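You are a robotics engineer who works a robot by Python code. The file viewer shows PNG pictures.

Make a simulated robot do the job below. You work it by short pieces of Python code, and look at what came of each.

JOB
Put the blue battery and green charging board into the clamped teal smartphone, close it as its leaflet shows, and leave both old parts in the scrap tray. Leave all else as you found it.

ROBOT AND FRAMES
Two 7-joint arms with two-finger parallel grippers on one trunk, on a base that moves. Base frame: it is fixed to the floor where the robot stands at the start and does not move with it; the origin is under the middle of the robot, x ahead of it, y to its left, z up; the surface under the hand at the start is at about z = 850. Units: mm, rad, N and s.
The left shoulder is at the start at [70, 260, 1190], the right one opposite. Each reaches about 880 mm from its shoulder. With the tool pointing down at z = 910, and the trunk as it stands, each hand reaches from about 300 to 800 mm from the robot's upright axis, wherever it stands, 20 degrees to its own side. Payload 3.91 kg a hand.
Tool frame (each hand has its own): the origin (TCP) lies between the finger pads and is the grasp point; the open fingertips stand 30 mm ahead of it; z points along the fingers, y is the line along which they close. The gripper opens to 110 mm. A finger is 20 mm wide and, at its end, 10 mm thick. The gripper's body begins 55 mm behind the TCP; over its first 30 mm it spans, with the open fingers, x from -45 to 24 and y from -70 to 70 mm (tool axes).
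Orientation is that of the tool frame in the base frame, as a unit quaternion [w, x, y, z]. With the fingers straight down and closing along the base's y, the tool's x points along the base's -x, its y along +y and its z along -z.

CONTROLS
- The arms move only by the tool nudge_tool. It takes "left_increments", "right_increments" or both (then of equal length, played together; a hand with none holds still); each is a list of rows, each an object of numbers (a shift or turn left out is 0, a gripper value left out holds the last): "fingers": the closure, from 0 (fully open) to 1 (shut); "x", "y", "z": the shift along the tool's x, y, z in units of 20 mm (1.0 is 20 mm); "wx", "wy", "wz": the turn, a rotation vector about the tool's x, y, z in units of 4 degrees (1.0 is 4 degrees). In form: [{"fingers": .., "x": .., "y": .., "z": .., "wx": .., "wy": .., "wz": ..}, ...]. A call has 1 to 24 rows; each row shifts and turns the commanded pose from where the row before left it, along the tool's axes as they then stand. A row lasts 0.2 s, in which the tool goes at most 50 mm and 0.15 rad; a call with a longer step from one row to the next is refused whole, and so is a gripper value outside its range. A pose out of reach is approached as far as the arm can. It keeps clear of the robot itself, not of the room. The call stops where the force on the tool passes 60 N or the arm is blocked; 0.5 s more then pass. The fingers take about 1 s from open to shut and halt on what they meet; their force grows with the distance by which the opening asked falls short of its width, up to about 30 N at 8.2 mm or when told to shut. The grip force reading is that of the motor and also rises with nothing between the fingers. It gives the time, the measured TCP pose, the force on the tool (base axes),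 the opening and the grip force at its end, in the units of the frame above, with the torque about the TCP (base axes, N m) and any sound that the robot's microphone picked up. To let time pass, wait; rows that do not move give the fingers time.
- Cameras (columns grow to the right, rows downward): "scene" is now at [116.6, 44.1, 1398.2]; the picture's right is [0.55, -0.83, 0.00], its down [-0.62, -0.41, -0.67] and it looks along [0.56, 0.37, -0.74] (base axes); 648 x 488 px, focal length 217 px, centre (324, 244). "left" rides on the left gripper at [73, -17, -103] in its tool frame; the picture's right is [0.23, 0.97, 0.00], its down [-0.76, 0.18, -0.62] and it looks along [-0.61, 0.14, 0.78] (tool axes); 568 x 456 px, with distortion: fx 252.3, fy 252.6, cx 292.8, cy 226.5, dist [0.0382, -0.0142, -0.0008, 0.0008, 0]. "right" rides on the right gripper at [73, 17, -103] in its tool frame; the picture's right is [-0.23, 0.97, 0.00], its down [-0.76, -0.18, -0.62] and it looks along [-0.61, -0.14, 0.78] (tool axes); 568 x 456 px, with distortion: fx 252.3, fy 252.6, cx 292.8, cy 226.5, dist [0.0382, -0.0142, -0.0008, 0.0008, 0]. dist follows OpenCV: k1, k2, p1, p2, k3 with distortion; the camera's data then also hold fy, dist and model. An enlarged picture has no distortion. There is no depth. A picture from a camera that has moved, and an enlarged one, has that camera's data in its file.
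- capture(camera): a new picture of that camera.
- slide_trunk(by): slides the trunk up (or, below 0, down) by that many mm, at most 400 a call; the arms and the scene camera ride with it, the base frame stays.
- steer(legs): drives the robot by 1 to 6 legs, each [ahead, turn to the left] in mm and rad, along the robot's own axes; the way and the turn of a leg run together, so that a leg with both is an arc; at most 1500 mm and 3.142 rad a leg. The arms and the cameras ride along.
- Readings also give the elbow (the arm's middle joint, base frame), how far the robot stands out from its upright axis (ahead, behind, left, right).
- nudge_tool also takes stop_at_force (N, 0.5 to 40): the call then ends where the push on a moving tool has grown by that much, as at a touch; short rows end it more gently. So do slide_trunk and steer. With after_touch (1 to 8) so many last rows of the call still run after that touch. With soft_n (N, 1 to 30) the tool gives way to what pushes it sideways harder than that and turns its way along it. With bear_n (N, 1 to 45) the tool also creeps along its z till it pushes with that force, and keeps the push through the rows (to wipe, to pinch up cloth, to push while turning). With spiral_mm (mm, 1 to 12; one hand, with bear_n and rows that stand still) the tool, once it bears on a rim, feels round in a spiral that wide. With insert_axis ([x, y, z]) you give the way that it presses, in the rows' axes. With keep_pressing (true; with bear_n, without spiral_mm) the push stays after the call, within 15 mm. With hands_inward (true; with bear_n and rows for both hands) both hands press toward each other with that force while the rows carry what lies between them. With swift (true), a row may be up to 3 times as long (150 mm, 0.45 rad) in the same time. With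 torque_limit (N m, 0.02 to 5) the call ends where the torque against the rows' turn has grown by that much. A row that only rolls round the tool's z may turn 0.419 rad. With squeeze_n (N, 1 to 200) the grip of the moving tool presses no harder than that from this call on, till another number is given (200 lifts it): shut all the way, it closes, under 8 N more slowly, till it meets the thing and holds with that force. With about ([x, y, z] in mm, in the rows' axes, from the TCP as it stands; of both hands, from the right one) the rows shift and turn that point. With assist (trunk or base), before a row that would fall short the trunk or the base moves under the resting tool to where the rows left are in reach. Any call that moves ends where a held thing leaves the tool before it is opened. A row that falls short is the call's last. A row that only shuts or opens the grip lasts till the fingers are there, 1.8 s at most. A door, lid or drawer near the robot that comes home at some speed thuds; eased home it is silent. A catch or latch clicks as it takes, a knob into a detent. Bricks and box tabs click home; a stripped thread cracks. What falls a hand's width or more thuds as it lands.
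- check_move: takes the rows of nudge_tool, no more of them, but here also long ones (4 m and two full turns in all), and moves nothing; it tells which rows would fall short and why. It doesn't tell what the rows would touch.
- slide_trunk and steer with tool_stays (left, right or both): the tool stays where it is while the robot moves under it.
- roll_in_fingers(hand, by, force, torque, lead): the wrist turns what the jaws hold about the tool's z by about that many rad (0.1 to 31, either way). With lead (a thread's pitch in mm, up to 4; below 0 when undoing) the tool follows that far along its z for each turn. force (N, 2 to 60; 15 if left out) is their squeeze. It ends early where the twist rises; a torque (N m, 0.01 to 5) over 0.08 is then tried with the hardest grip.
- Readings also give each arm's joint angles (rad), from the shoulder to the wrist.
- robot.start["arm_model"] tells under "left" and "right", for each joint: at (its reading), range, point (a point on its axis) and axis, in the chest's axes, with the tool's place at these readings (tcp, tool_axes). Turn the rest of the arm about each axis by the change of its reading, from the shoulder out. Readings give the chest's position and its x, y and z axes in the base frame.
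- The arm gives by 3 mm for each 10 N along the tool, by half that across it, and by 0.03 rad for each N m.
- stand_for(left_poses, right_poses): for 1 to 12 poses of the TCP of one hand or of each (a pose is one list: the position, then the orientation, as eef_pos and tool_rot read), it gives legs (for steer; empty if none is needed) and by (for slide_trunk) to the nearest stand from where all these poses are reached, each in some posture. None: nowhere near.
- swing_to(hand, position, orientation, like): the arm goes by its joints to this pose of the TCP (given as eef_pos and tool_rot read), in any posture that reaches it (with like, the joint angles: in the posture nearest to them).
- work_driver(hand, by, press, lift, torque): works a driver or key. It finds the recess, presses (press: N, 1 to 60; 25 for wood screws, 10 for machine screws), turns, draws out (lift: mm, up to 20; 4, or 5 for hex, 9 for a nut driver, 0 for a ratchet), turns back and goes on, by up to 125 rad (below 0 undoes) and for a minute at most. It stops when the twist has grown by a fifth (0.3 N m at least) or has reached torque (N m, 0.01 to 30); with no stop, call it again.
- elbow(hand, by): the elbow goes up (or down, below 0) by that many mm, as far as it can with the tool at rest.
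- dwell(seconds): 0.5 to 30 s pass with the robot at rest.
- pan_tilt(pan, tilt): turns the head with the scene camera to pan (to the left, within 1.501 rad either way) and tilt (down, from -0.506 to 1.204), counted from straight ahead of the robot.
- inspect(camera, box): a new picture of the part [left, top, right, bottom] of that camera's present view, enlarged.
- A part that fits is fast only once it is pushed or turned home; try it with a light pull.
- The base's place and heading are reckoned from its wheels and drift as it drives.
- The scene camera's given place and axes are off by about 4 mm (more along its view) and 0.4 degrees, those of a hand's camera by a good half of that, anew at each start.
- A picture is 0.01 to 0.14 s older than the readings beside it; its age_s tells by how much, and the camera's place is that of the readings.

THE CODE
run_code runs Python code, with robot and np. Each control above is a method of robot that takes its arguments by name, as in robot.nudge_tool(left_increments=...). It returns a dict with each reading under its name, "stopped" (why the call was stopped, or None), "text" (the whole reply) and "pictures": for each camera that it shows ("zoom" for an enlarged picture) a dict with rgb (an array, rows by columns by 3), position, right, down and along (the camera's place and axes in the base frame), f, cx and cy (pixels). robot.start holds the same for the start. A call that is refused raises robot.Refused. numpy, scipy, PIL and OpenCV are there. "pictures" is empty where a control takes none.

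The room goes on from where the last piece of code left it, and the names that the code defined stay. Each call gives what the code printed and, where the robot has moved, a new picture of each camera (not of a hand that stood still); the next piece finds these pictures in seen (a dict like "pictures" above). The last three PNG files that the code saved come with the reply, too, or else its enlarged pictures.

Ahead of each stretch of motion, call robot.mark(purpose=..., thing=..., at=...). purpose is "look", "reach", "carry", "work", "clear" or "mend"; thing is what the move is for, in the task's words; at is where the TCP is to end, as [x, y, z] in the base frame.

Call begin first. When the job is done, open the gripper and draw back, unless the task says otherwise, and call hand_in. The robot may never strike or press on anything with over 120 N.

Request:
begin()

```text
The code runs in /workdir/runs/start0.
time: 0.0
left_eef_pos: [480.3, 411.8, 1000.5]
left_tool_rot: [0.0, 0.0, 1.0, 0.001]
left_contact_force: [-0.1, 0.3, -0.6]
left_moment: [0.0, 0.0, 0.03]
left_opening: 110.0
left_grip_force: 0.0
left_joint angles: [-0.768, 2.377, 0.503, 1.925, -0.972, 0.367, 2.539]
left_elbow: [286.2, 508.7, 1376.1]
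right_eef_pos: [522.1, -71.2, 1036.0]
right_tool_rot: [0.001, 0.0, 1.0, 0.0]
right_contact_force: [0.0, -1.2, -0.5]
right_moment: [0.03, 0.0, 0.0]
right_opening: 110.0
right_grip_force: 0.1
right_joint angles: [2.288, -0.007, -2.391, 1.721, -0.67, 0.604, -3.011]
right_elbow: [369.8, -237.0, 1419.6]
trunk travel left (down, up): [-700.0, 240.0]
robot x, y, heading: [0.9, 0.9, -0.001]
stands out: [569.0, 284.0, 595.0, 329.0]
chest position: [-0.4, 0.8, 1189.2]
chest axes: [[1.0, 0.0, -0.0002], [0.0, 1.0, -0.0002], [0.0002, 0.0002, 1.0]]
head pan, tilt: [0.583, 0.84]
at 0 s; pictures: scene, right, left
```

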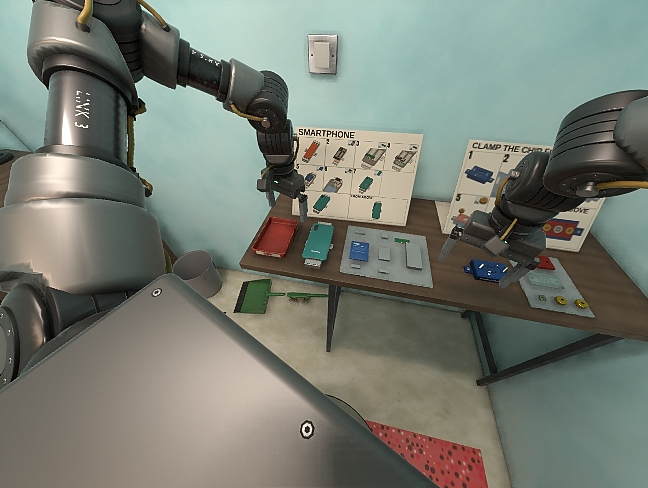

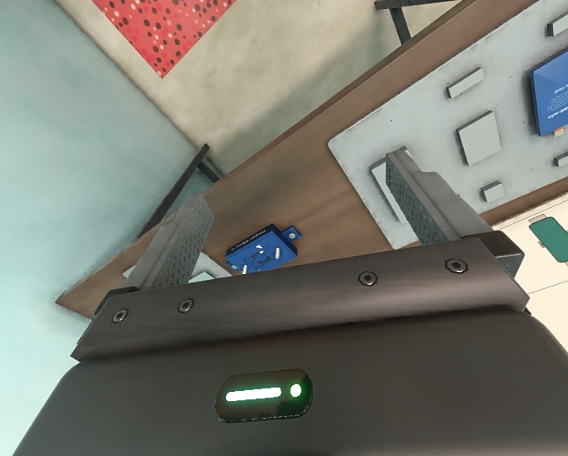

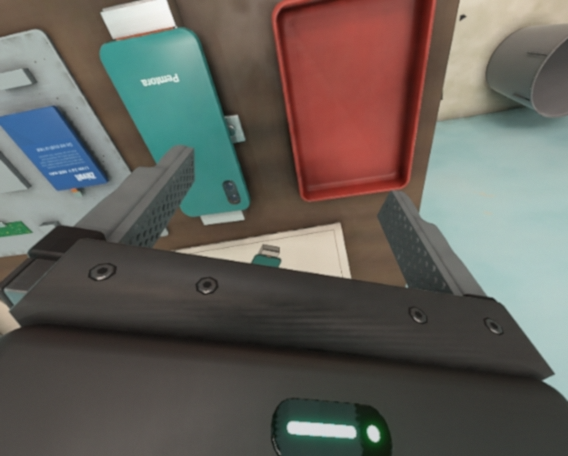

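```python
from PIL import Image
import json
def save(p,name,scale=1):
    im=Image.fromarray(p['rgb'])
    if scale!=1: im=im.resize((int(im.width*scale),int(im.height*scale)),Image.LANCZOS)
    im.save(name)
print(robot.start.keys())
print({k:v for k,v in robot.start['pictures']['scene'].items() if k!='rgb'})
print(robot.start['arm_model'])
r=robot.inspect(camera='scene',box=[285,120,430,230]); print(r['text']); save(r['pictures']['zoom'],'a.png')
print(r['pictures']['zoom']['rgb'].shape)
r=robot.inspect(camera='scene',box=[240,200,440,300]); save(r['pictures']['zoom'],'b.png')
```

```text
dict_keys(['stopped', 'text', 'time', 'left_eef_pos', 'left_tool_rot', 'left_contact_force', 'left_moment', 'left_opening', 'left_grip_force', 'left_joint angles', 'left_elbow', 'right_eef_pos', 'right_tool_rot', 'right_contact_force', 'right_moment', 'right_opening', 'right_grip_force', 'right_joint angles', 'right_elbow', 'trunk travel left (down, up)', 'robot x, y, heading', 'stands out', 'chest position', 'chest axes', 'head pan, tilt', 'pictures', 'arm_model'])
{'position': array([ 116.6,   44.1, 1398.2]), 'right': array([ 0.5508, -0.8346,  0.    ]), 'down': array([-0.6212, -0.41  , -0.6678]), 'along': array([ 0.5574,  0.3678, -0.7443]), 'f': 217.2, 'cx': 324.0, 'cy': 244.0, 'age_s': 0.034}
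{'left': {'at': [-0.76777, 2.37714, 0.50231, 1.9251, -0.9718, 0.36704, 2.53998], 'range': [[-1.15192, 2.96706], [-0.40143, 2.56563], [-2.56563, 2.56563], [0.03491, 2.51327], [-1.46608, 1.46608], [-2.00713, 2.00713], [-3.00197, 3.00197]], 'point': [[69.8, 187.6, 0.1], [69.8, 259.9, 0.1], [126.7, 338.5, 59.1], [286.2, 511.0, 185.3], [457.3, 396.1, 74.3], [480.3, 411.9, 1.9], [480.3, 411.9, -53.1]], 'axis': [[0.0, -1.0, -0.0002], [0.7196, 0.0001, -0.6944], [-0.5012, -0.6921, -0.5195], [-0.0749, 0.6328, -0.7707], [-0.7692, -0.5286, -0.3592], [-0.5664, 0.8241, 0.0001], [-0.0003, -0.0004, 1.0]], 'slides': [False, False, False, False, False, False, False], 'tcp': [480.3, 412.0, -188.1], 'tool_axes': [[-1.0, -0.0005, -0.0003], [-0.0005, 1.0, 0.0004], [0.0003, 0.0004, -1.0]]}, 'right': {'at': [2.28865, -0.00611, -2.3911, 1.72142, -0.66951, 0.60336, -3.00999], 'range': [[-1.15192, 2.96706], [-0.40143, 2.56563], [-2.56563, 2.56563], [0.03491, 2.51327], [-1.46608, 1.46608], [-2.00713, 2.00713], [-3.00197, 3.00197]], 'point': [[69.8, -188.0, 0.1], [69.8, -260.4, 0.0], [155.3, -259.7, 74.7], [369.6, -236.9, 231.8], [478.3, -77.3, 99.6], [522.0, -71.5, 35.7], [522.0, -71.5, -19.3]], 'axis': [[0.0, -1.0, -0.0002], [0.6579, 0.0001, -0.7531], [0.7531, 0.006, 0.6579], [-0.4521, 0.7312, 0.5108], [0.8163, 0.1083, 0.5675], [-0.1313, 0.9913, -0.0003], [0.0001, -0.0003, -1.0]], 'slides': [False, False, False, False, False, False, False], 'tcp': [522.0, -71.6, -154.3], 'tool_axes': [[-1.0, 0.0, -0.0001], [0.0, 1.0, -0.0003], [0.0001, -0.0003, -1.0]]}}
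4.44 times; it has an f, cx and cy of its own
(488, 648, 3)
at 0 s; pictures: a.png, b.png
```

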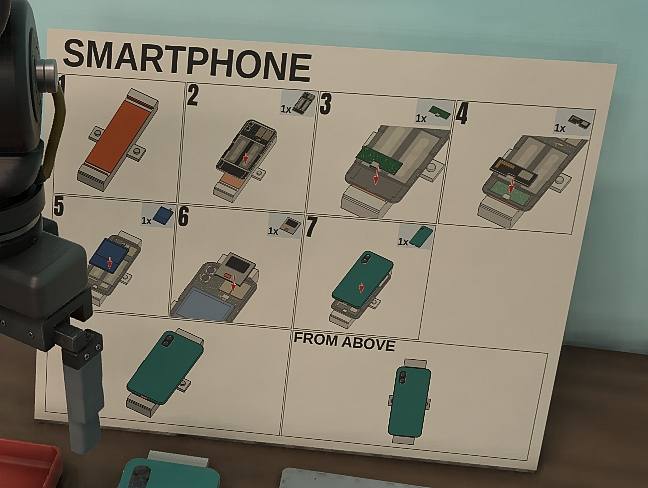

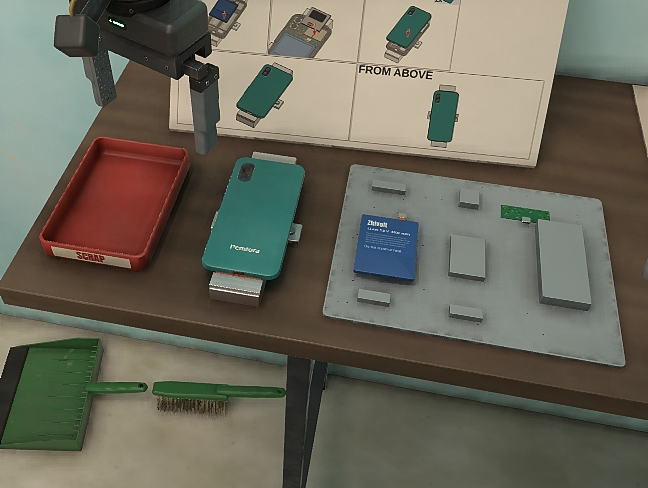

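```python
def zoom(cam,box,name=None,scale=1):
    r=robot.inspect(camera=cam,box=box); p=r['pictures']['zoom']
    if name: save(p,name,scale)
    return p
zoom('scene',[320,136,392,190],'a.png',2)
zoom('scene',[355,136,427,190],'b.png',2)
zoom('scene',[294,158,366,212],'c.png',2)
```

```text
at 0 s; pictures: a.png, b.png, c.png
```

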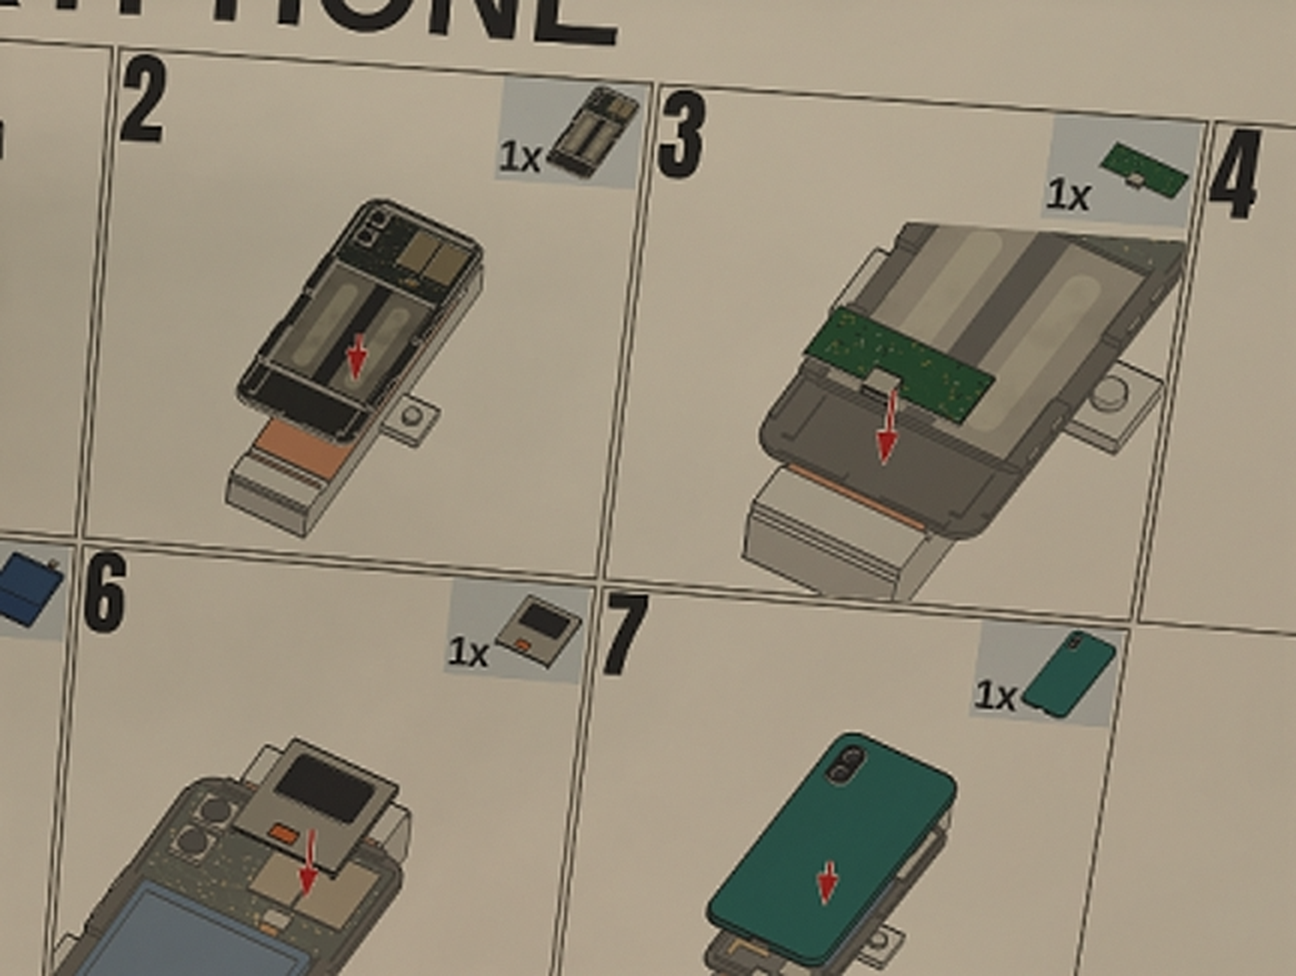

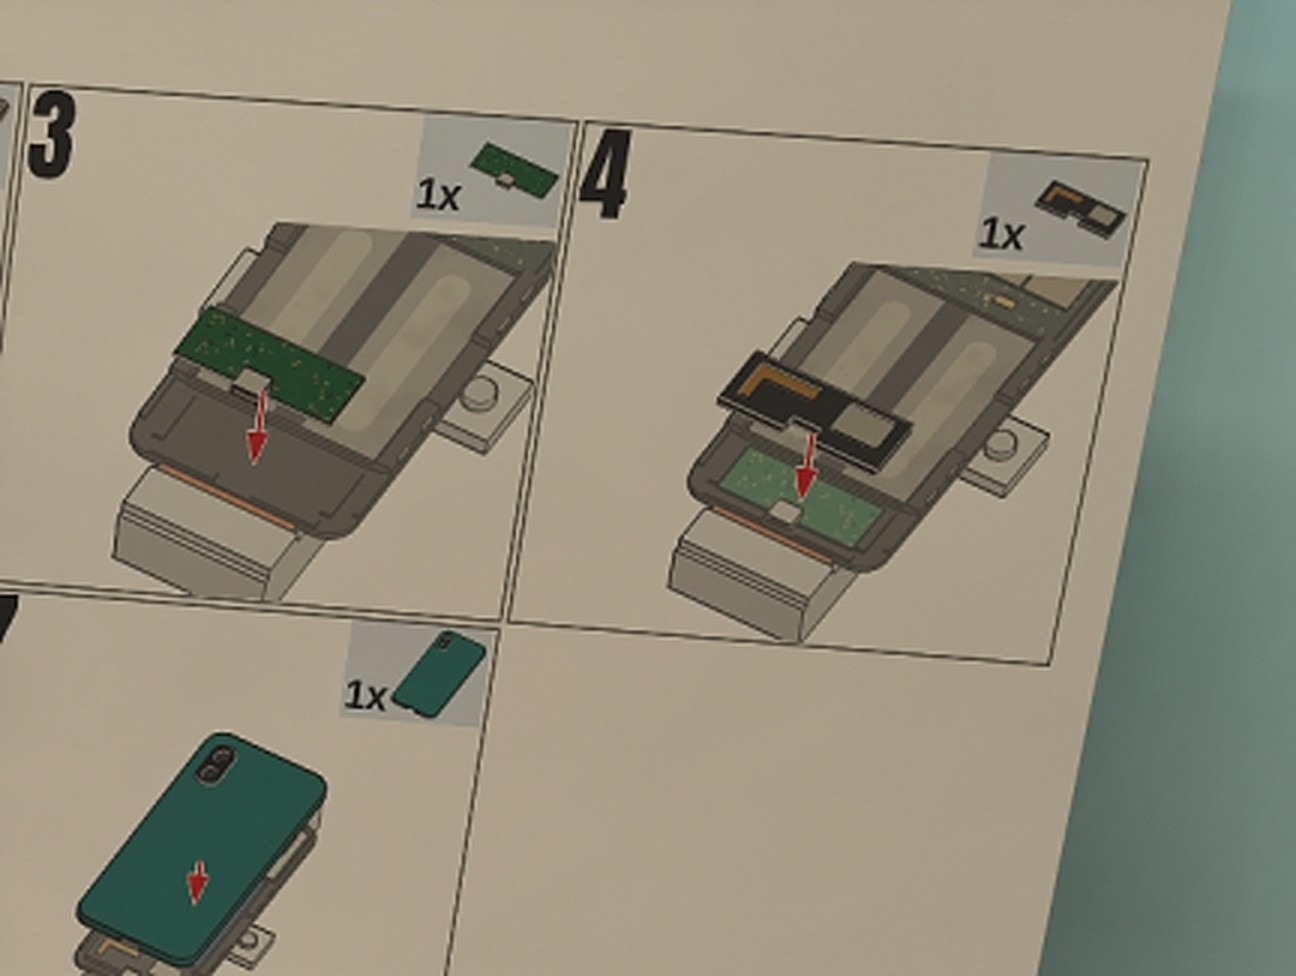

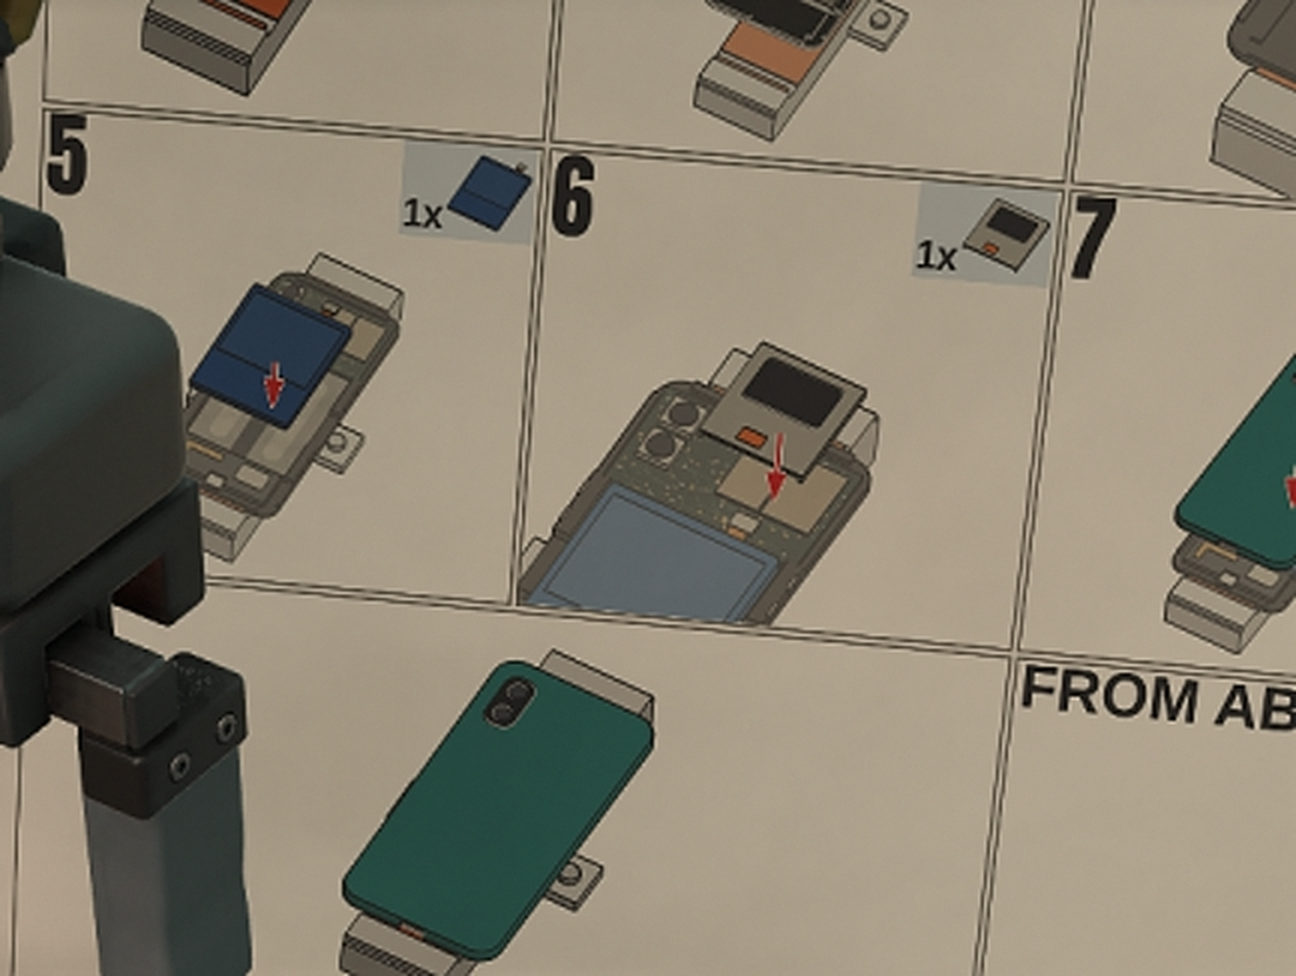

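```python
zoom('scene',[285,215,357,275],'a.png',2)
zoom('scene',[336,222,436,292],'b.png',2)
zoom('left',[80,0,290,240],'c.png',2)
```

```text
at 0 s; pictures: a.png, b.png, c.png
```

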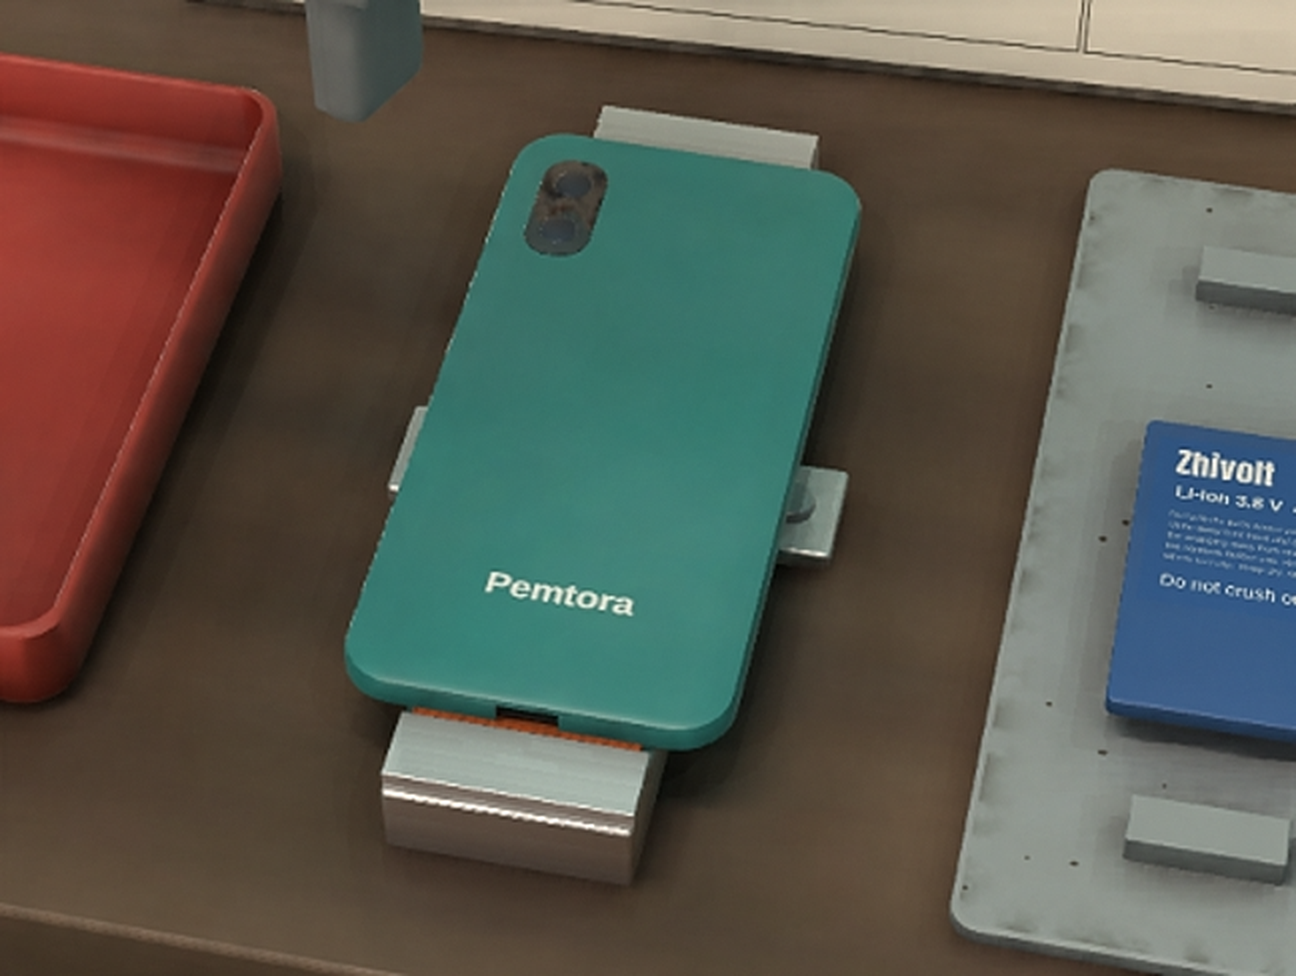

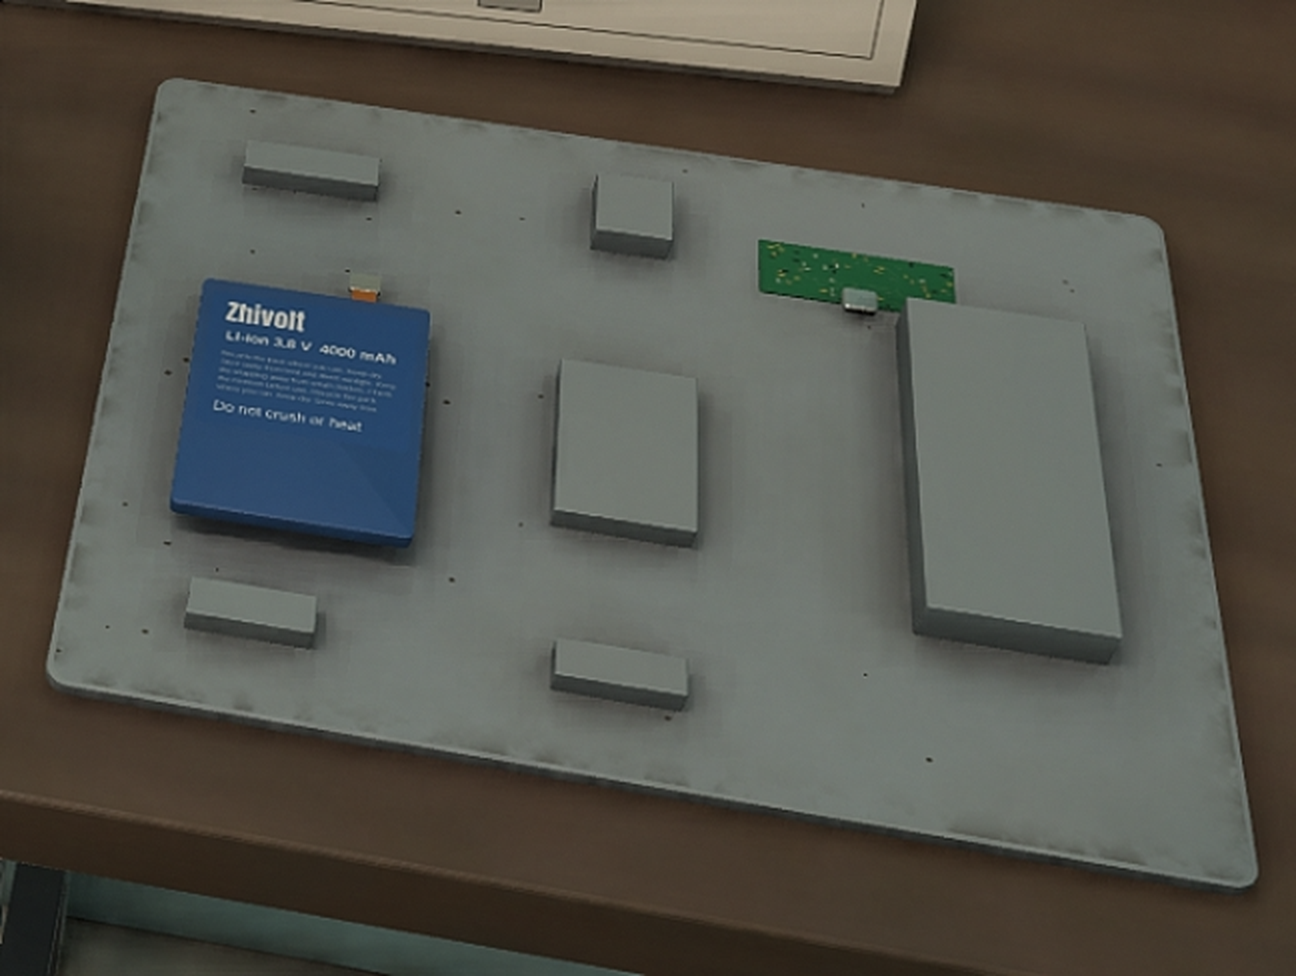

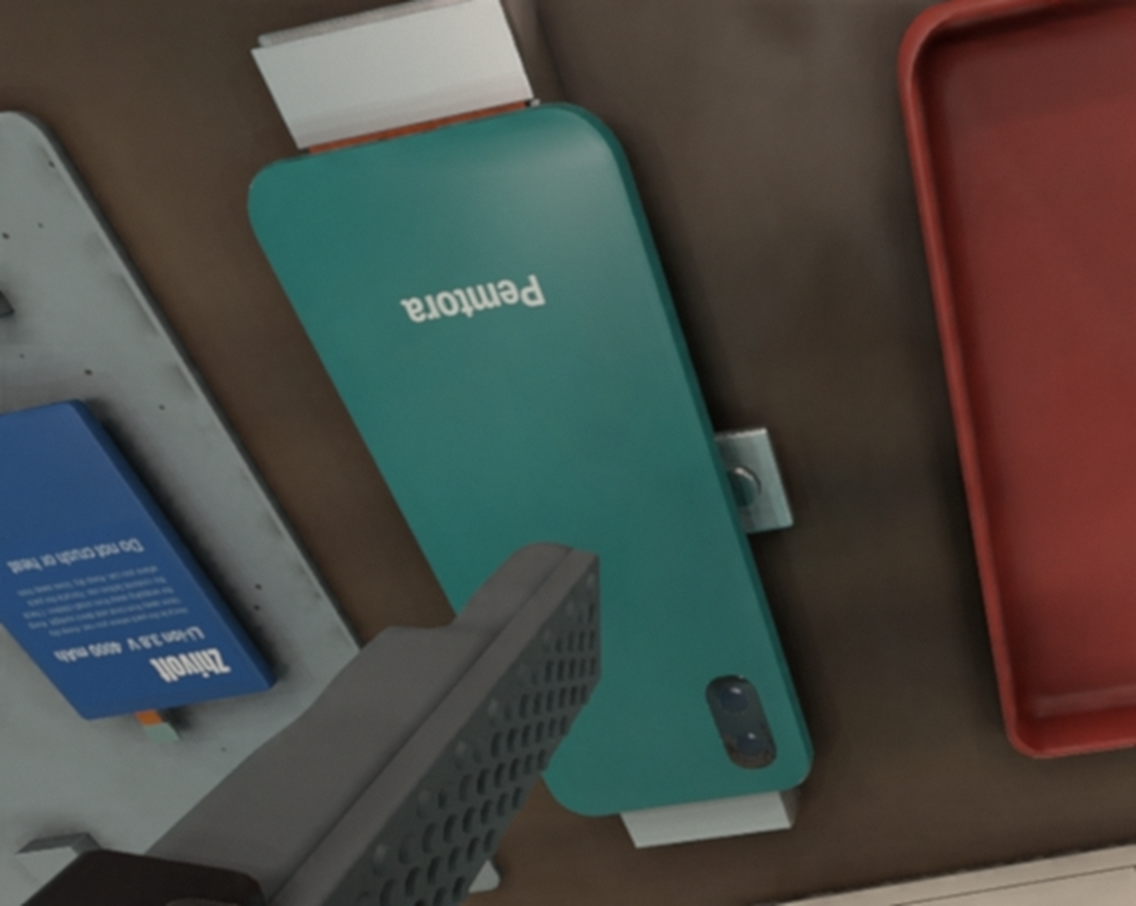

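```python
import cv2
from scipy.spatial.transform import Rotation as Rot
np.set_printoptions(precision=2,suppress=True)
def ray(p,u,v):
    if 'dist' in p and p.get('dist') is not None:
        K=np.array([[p['f'],0,p['cx']],[0,p.get('fy',p['f']),p['cy']],[0,0,1]])
        x,y=cv2.undistortPoints(np.array([[[u,v]]],float),K,np.array(p['dist'],float))[0,0]
    else:
        x=(u-p['cx'])/p['f']; y=(v-p['cy'])/p.get('fy',p['f'])
    d=np.array(p['along'])+x*np.array(p['right'])+y*np.array(p['down'])
    return np.array(p['position'],float),d/np.linalg.norm(d)
def onz(p,u,v,z):
    o,d=ray(p,u,v); return o+d*(z-o[2])/d[2]
def tri(*rays):
    A=np.zeros((3,3));b=np.zeros(3)
    for o,d in rays:
        M=np.eye(3)-np.outer(d,d);A+=M;b+=M@o
    X=np.linalg.solve(A,b)
    return X,[float(np.linalg.norm(np.cross(X-o,d))) for o,d in rays]
def proj(p,X):
    X=np.asarray(X,float)-np.array(p['position'])
    z=X@np.array(p['along']);x=X@np.array(p['right'])/z;y=X@np.array(p['down'])/z
    if p.get('dist') is not None:
        k1,k2,p1,p2,k3=p['dist'];r2=x*x+y*y;c=1+k1*r2+k2*r2*r2+k3*r2**3
        x,y=x*c+2*p1*x*y+p2*(r2+2*x*x),y*c+p1*(r2+2*y*y)+2*p2*x*y
    return np.stack([p['cx']+p['f']*x,p['cy']+p.get('fy',p['f'])*y],-1)
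S1=zoom('scene',[285,215,357,275]); S2=zoom('scene',[336,222,436,292]); L1=zoom('left',[80,0,290,240])
for p in (S1,S2,L1): print({k:v for k,v in p.items() if k!='rgb'},p['rgb'].shape)
print({k:v for k,v in robot.start['pictures']['left'].items() if k!='rgb'})
def T2(pa,a,pb,b,s=2): return tri(ray(pa,a[0]/s,a[1]/s),ray(pb,b[0]/s,b[1]/s))
print('lens1',T2(S1,(573,183),L1,(751,745)))
print('lens2',T2(S1,(558,229),L1,(732,698)))
print('P',T2(S1,(486,592),L1,(538,276)))
print('a',T2(S1,(632,616),L1,(402,298)))
print('clamp',T2(S1,(383,771),L1,(498,-2)),T2(S1,(635,815),L1,(252,50)))
print('clampfar',T2(S1,(603,106),L1,(791,826)),T2(S1,(818,135),L1,(636,847)))
print('batt',T2(S2,(204,280),L1,(272,686)),T2(S2,(430,310),L1,(86,718)),T2(S2,(171,497),L1,(76,401)))
print('mat',T2(S2,(446,402),L1,(0,0)))
```

```text
{'position': array([ 116.6,   44.1, 1398.2]), 'right': array([ 0.55, -0.83,  0.  ]), 'down': array([-0.62, -0.41, -0.67]), 'along': array([ 0.56,  0.37, -0.74]), 'f': 1766.7, 'cx': 348.4, 'cy': 235.9, 'age_s': 0.034} (488, 648, 3)
{'position': array([ 116.6,   44.1, 1398.2]), 'right': array([ 0.55, -0.83,  0.  ]), 'down': array([-0.62, -0.41, -0.67]), 'along': array([ 0.56,  0.37, -0.74]), 'f': 1407.6, 'cx': -77.8, 'cy': 159.8, 'age_s': 0.034} (488, 648, 3)
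{'position': array([ 406.9,  394. , 1103. ]), 'right': array([-0.23,  0.97,  0.  ]), 'down': array([0.76, 0.18, 0.62]), 'along': array([ 0.61,  0.14, -0.78]), 'f': 487.3, 'cx': 488.6, 'cy': 427.0, 'age_s': 0.027} (453, 568, 3)
{'position': array([ 406.9,  394. , 1103. ]), 'right': array([-0.23,  0.97,  0.  ]), 'down': array([0.76, 0.18, 0.62]), 'along': array([ 0.61,  0.14, -0.78]), 'f': 252.3, 'cx': 292.8, 'cy': 226.5, 'fy': 252.6, 'dist': array([ 0.04, -0.01, -0.  ,  0.  ,  0.  ]), 'model': 'radial', 'age_s': 0.027}
lens1 (array([557.72, 367.14, 880.55]), [0.6638965498369896, 0.6638965498367924])
lens2 (array([543.77, 361.23, 881.52]), [0.6085667767053184, 0.6085667767052018])
P (array([456.67, 316.65, 880.24]), [0.11805257430129014, 0.11805257430117026])
a (array([466.9 , 289.96, 880.43]), [0.03529296580638508, 0.03529296580629783])
clamp (array([415.07, 310.05, 874.76]), [0.5218679448565582, 0.5218679448563733]) (array([432.75, 265.89, 874.06]), [0.3972378143839423, 0.3972378143839363])
clampfar (array([588.12, 380.27, 873.09]), [0.48448289735161965, 0.48448289735170386]) (array([606.53, 335.89, 872.95]), [0.35496575445115097, 0.3549657544510472])
batt (array([576.84, 237.13, 866.82]), [0.007783905774817563, 0.007783905774975721]) (array([599.73, 184.28, 866.39]), [0.00856339803037857, 0.008563398030351778]) (array([509.1 , 209.57, 867.45]), [0.3410263832922415, 0.34102638329233914])
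mat (array([479.83, 186.18, 896.34]), [61.36512243312668, 61.365122433126636])
at 0 s; pictures: 010_zoom.png, 011_zoom.png, 012_zoom.png
```

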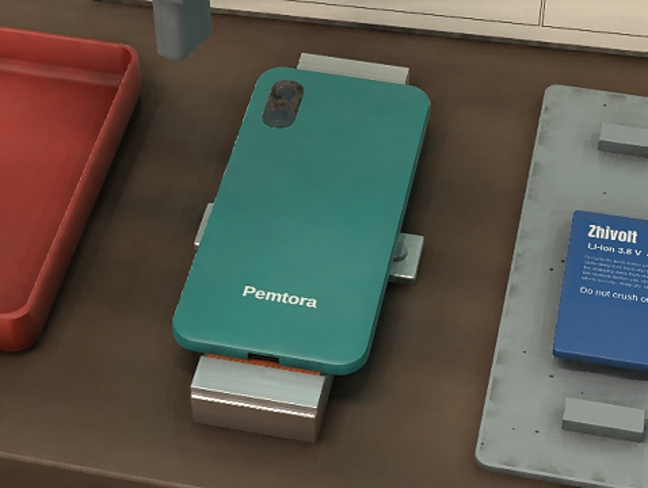

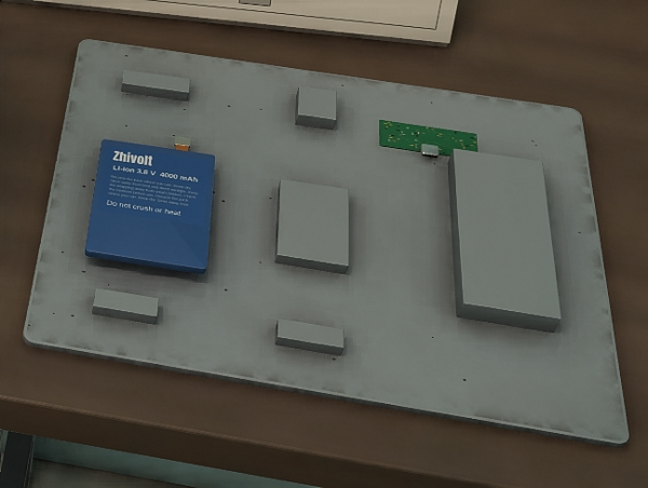

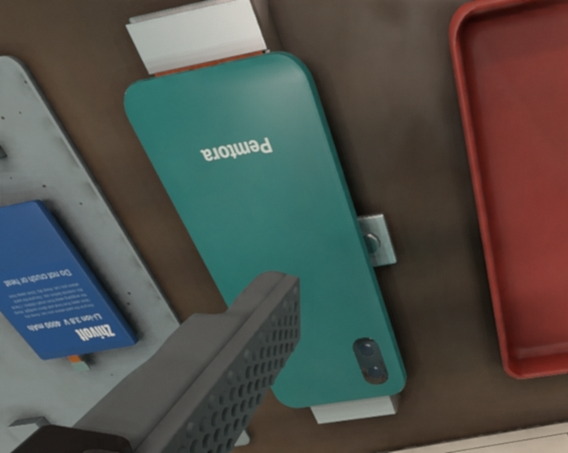

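```python
from PIL import ImageDraw
TH=np.radians(22.1); O=np.array([510.6,323.0,0])
def axes(th=None):
    th=TH if th is None else th
    return np.array([np.cos(th),np.sin(th),0]),np.array([-np.sin(th),np.cos(th),0])
def W(a,b,z):
    A,B=axes(); return O+a*A+b*B+np.array([0,0,z])
def toW(X):
    A,B=axes(); X=np.asarray(X)-O; return np.array([X@A,X@B,X[2]])
def ortho(p,z,ar,br,s=5,grid=10,name=None,gain=1.0):
    # up = +a, left = +b
    A,B=axes()
    aa=ar[1]-(np.arange(int((ar[1]-ar[0])*s))+.5)/s; bb=br[1]-(np.arange(int((br[1]-br[0])*s))+.5)/s
    X=O+aa[:,None,None]*A+bb[None,:,None]*B+np.array([0,0,z])
    uv=proj(p,X).astype(np.float32)
    im=cv2.remap(p['rgb'],uv[...,0]-PO,uv[...,1]-PO,cv2.INTER_CUBIC)
    if gain!=1: im=(255*(im/255.)**(1/gain)).astype(np.uint8)
    raw=im.copy()
    im=Image.fromarray(im);d=ImageDraw.Draw(im,'RGBA')
    if grid:
        for a in np.arange(np.ceil(ar[0]/grid)*grid,ar[1],grid):
            y=(ar[1]-a)*s; d.line([(0,y),(im.width,y)],fill=(255,255,0,60)); d.text((2,y),'%g'%a,fill=(255,255,0,255))
        for b in np.arange(np.ceil(br[0]/grid)*grid,br[1],grid):
            x=(br[1]-b)*s; d.line([(x,0),(x,im.height)],fill=(255,255,0,60)); d.text((x+1,2),'%g'%b,fill=(255,255,0,255))
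    if name: im.save(name)
    return im
PO=0.0
def side(ims,name):
    w=sum(i.width for i in ims);h=max(i.height for i in ims)
    o=Image.new('RGB',(w,h));x=0
    for i in ims:o.paste(i,(x,0));x+=i.width
    o.save(name)
side([ortho(S1,880.3,(-110,110),(-55,55)),ortho(L1,880.3,(-110,110),(-55,55))],'a.png')
ortho(S2,866,(-110,110),(-370,-60),s=4,name='b.png')
R1=zoom('right',[320,0,568,250]); 
ortho(R1,866,(-110,110),(-370,-60),s=4,name='c.png')
```

```text
at 0 s; pictures: a.png, b.png, c.png
```

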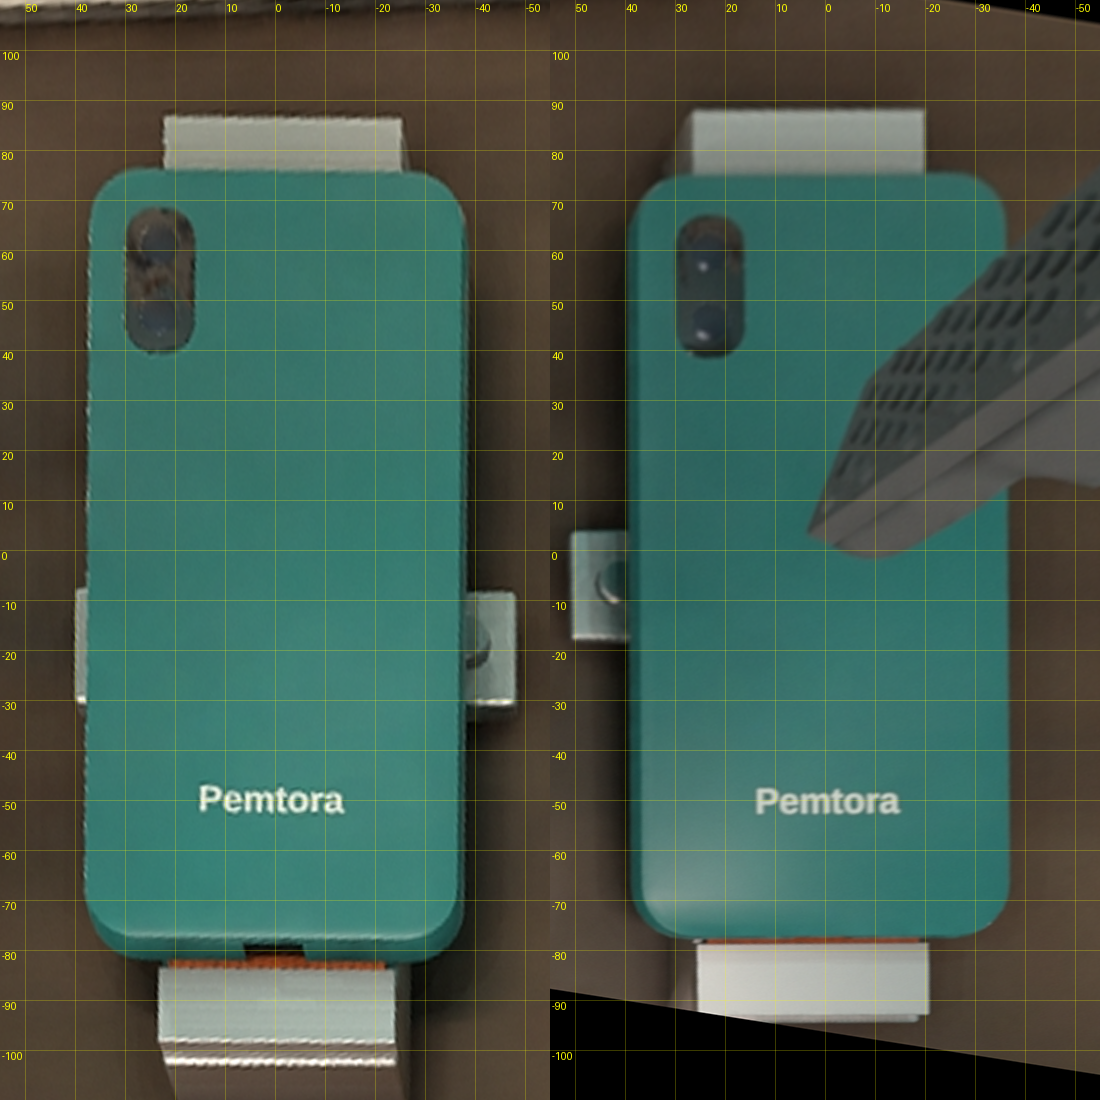

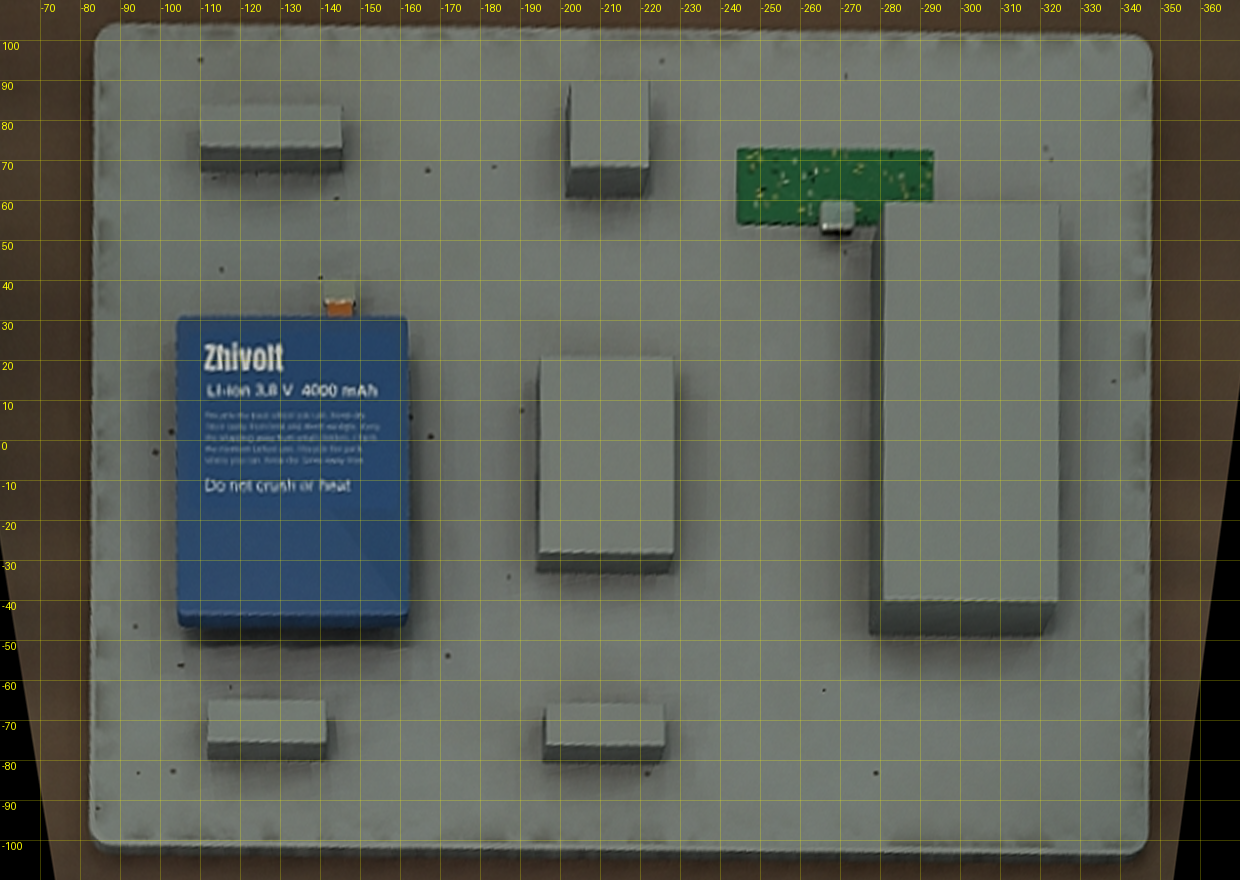

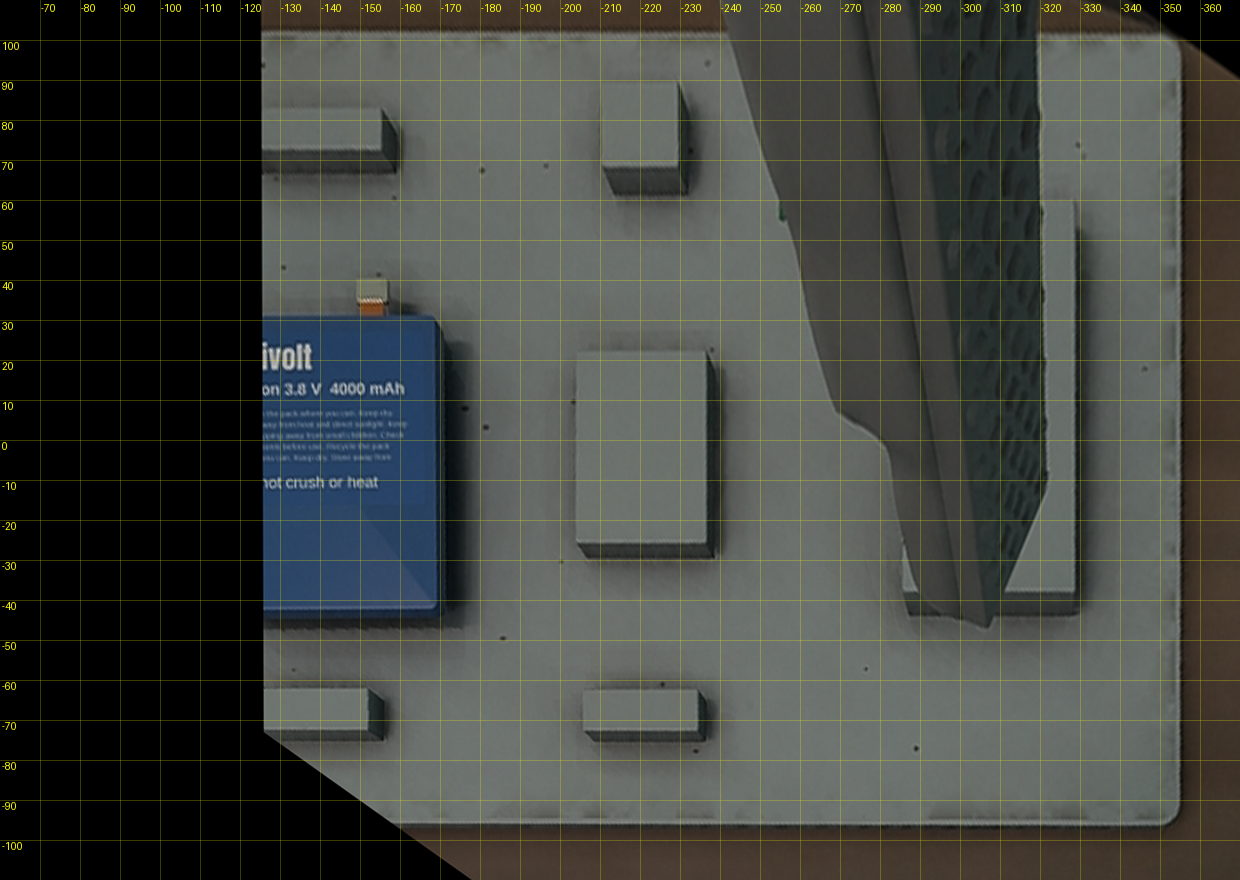

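```python
zoom('scene',[298,245,334,272],'a.png',2)
zoom('left',[160,10,255,86],'b.png',2)
zoom('left',[190,150,285,226],'c.png',2)
```

```text
at 0 s; pictures: a.png, b.png, c.png
```

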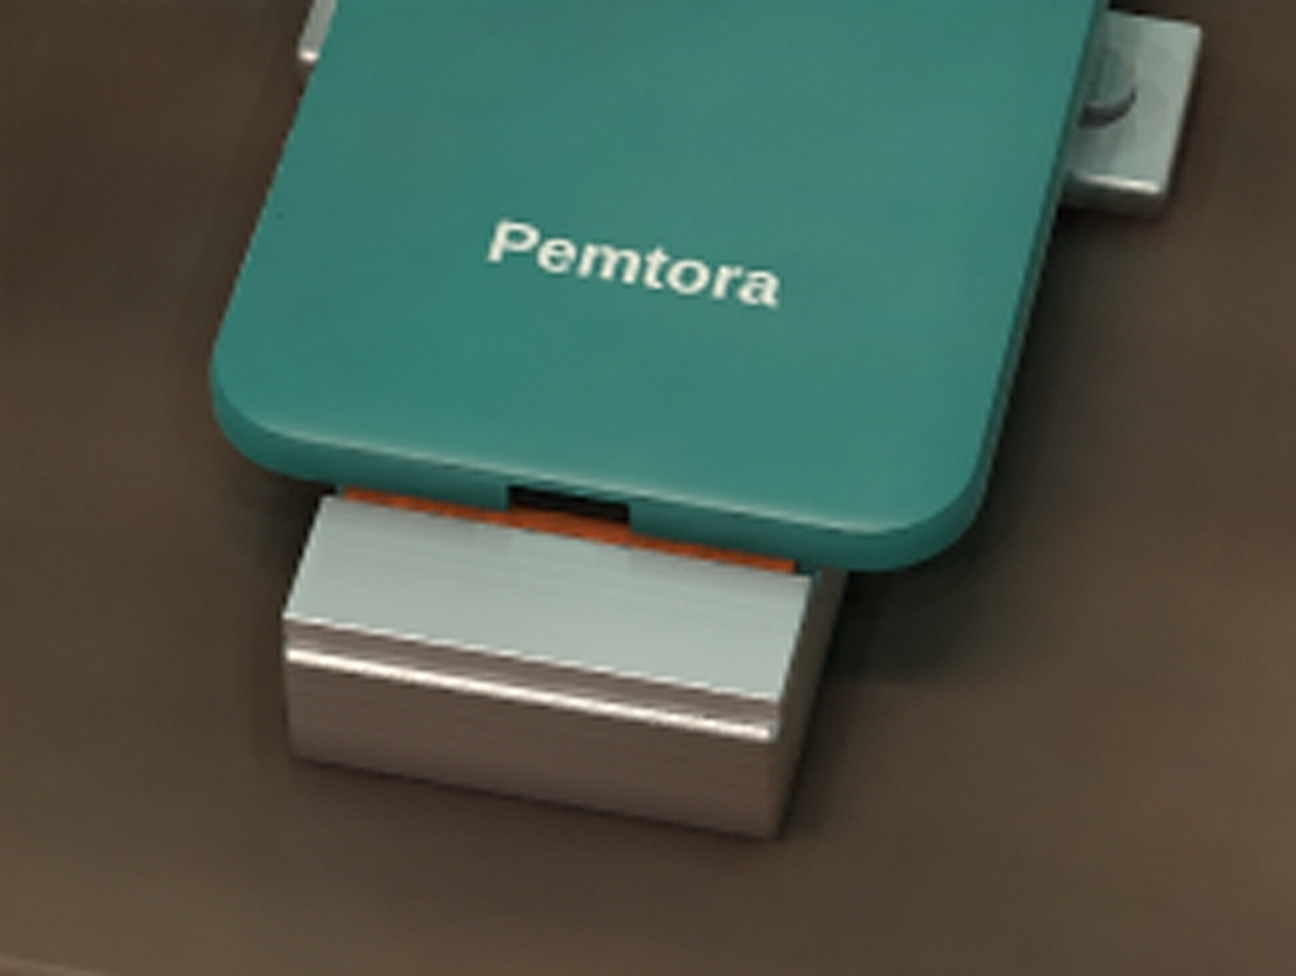

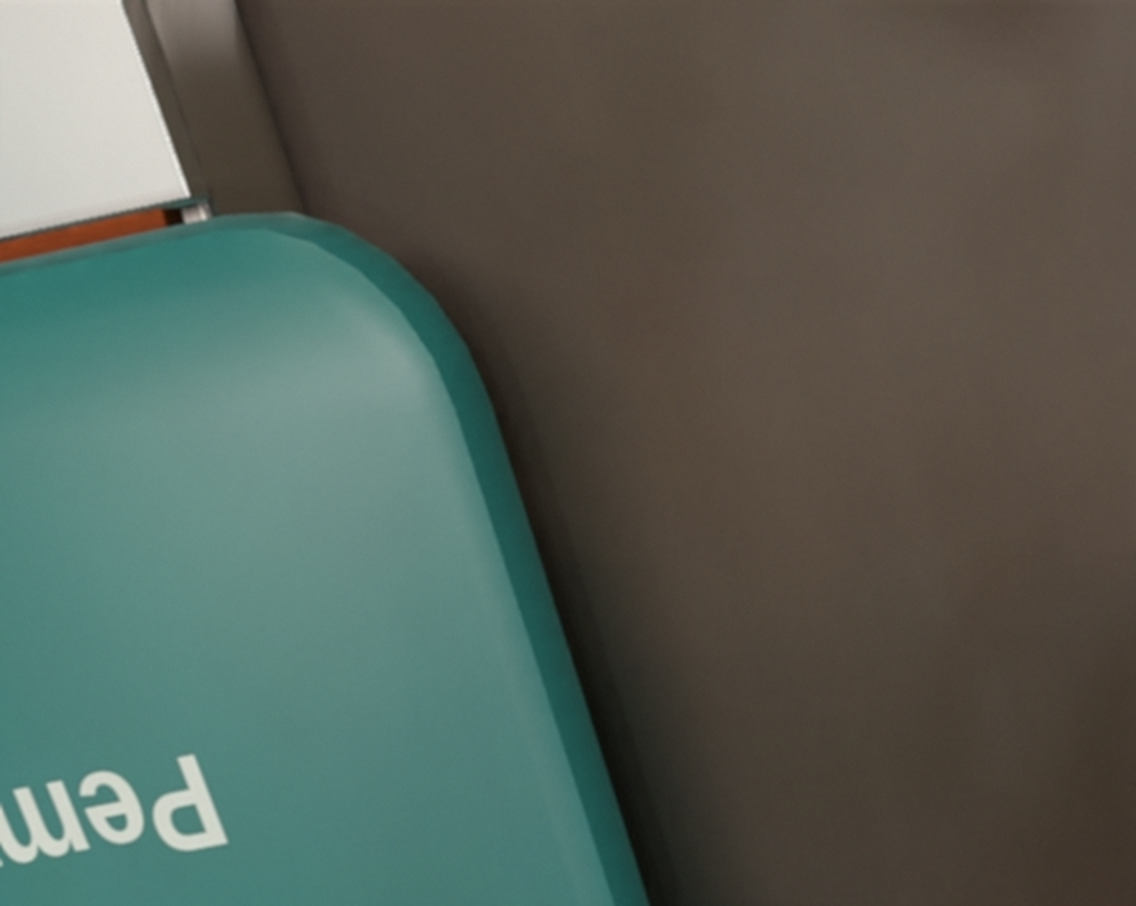

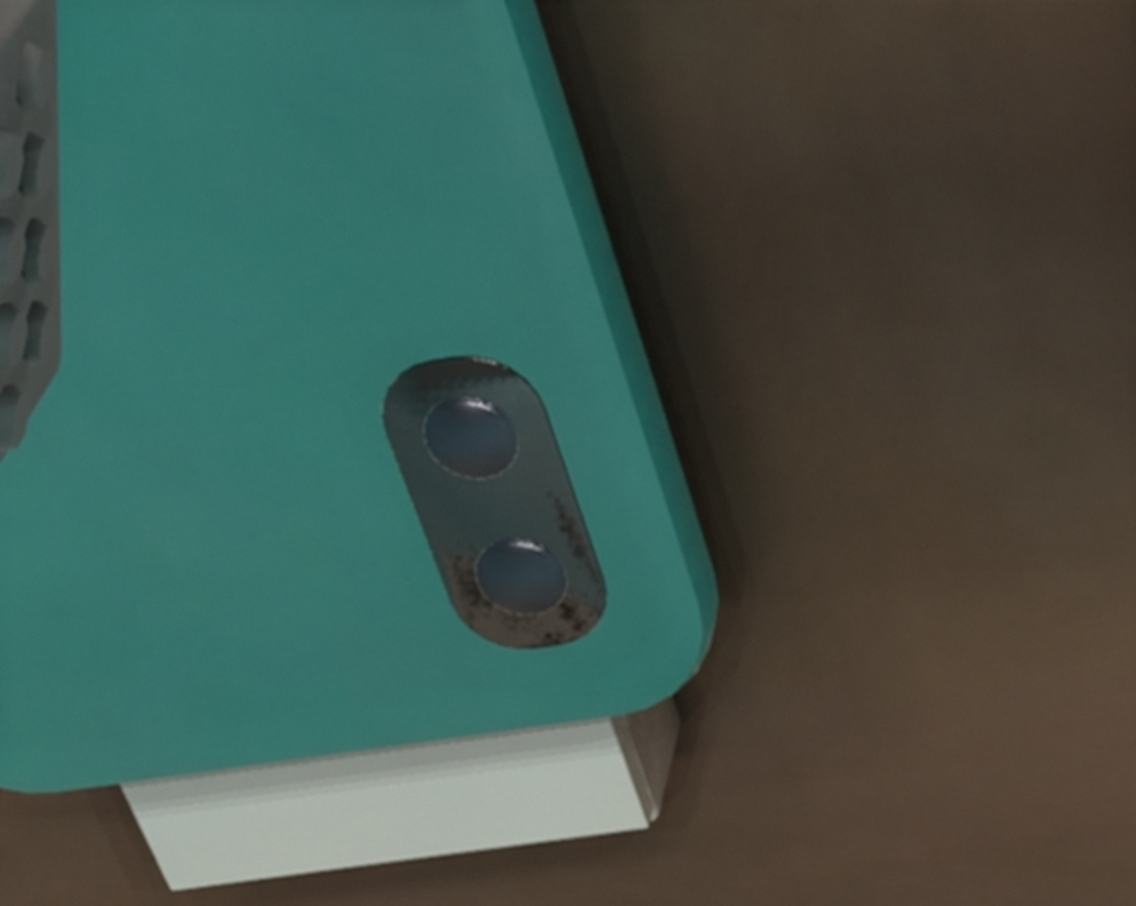

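```python
zoom('scene',[325,143,361,170],'a.png',2)
zoom('scene',[356,146,392,173],'b.png',2)
zoom('scene',[390,232,426,259],'c.png',2)
```

```text
at 0 s; pictures: a.png, b.png, c.png
```

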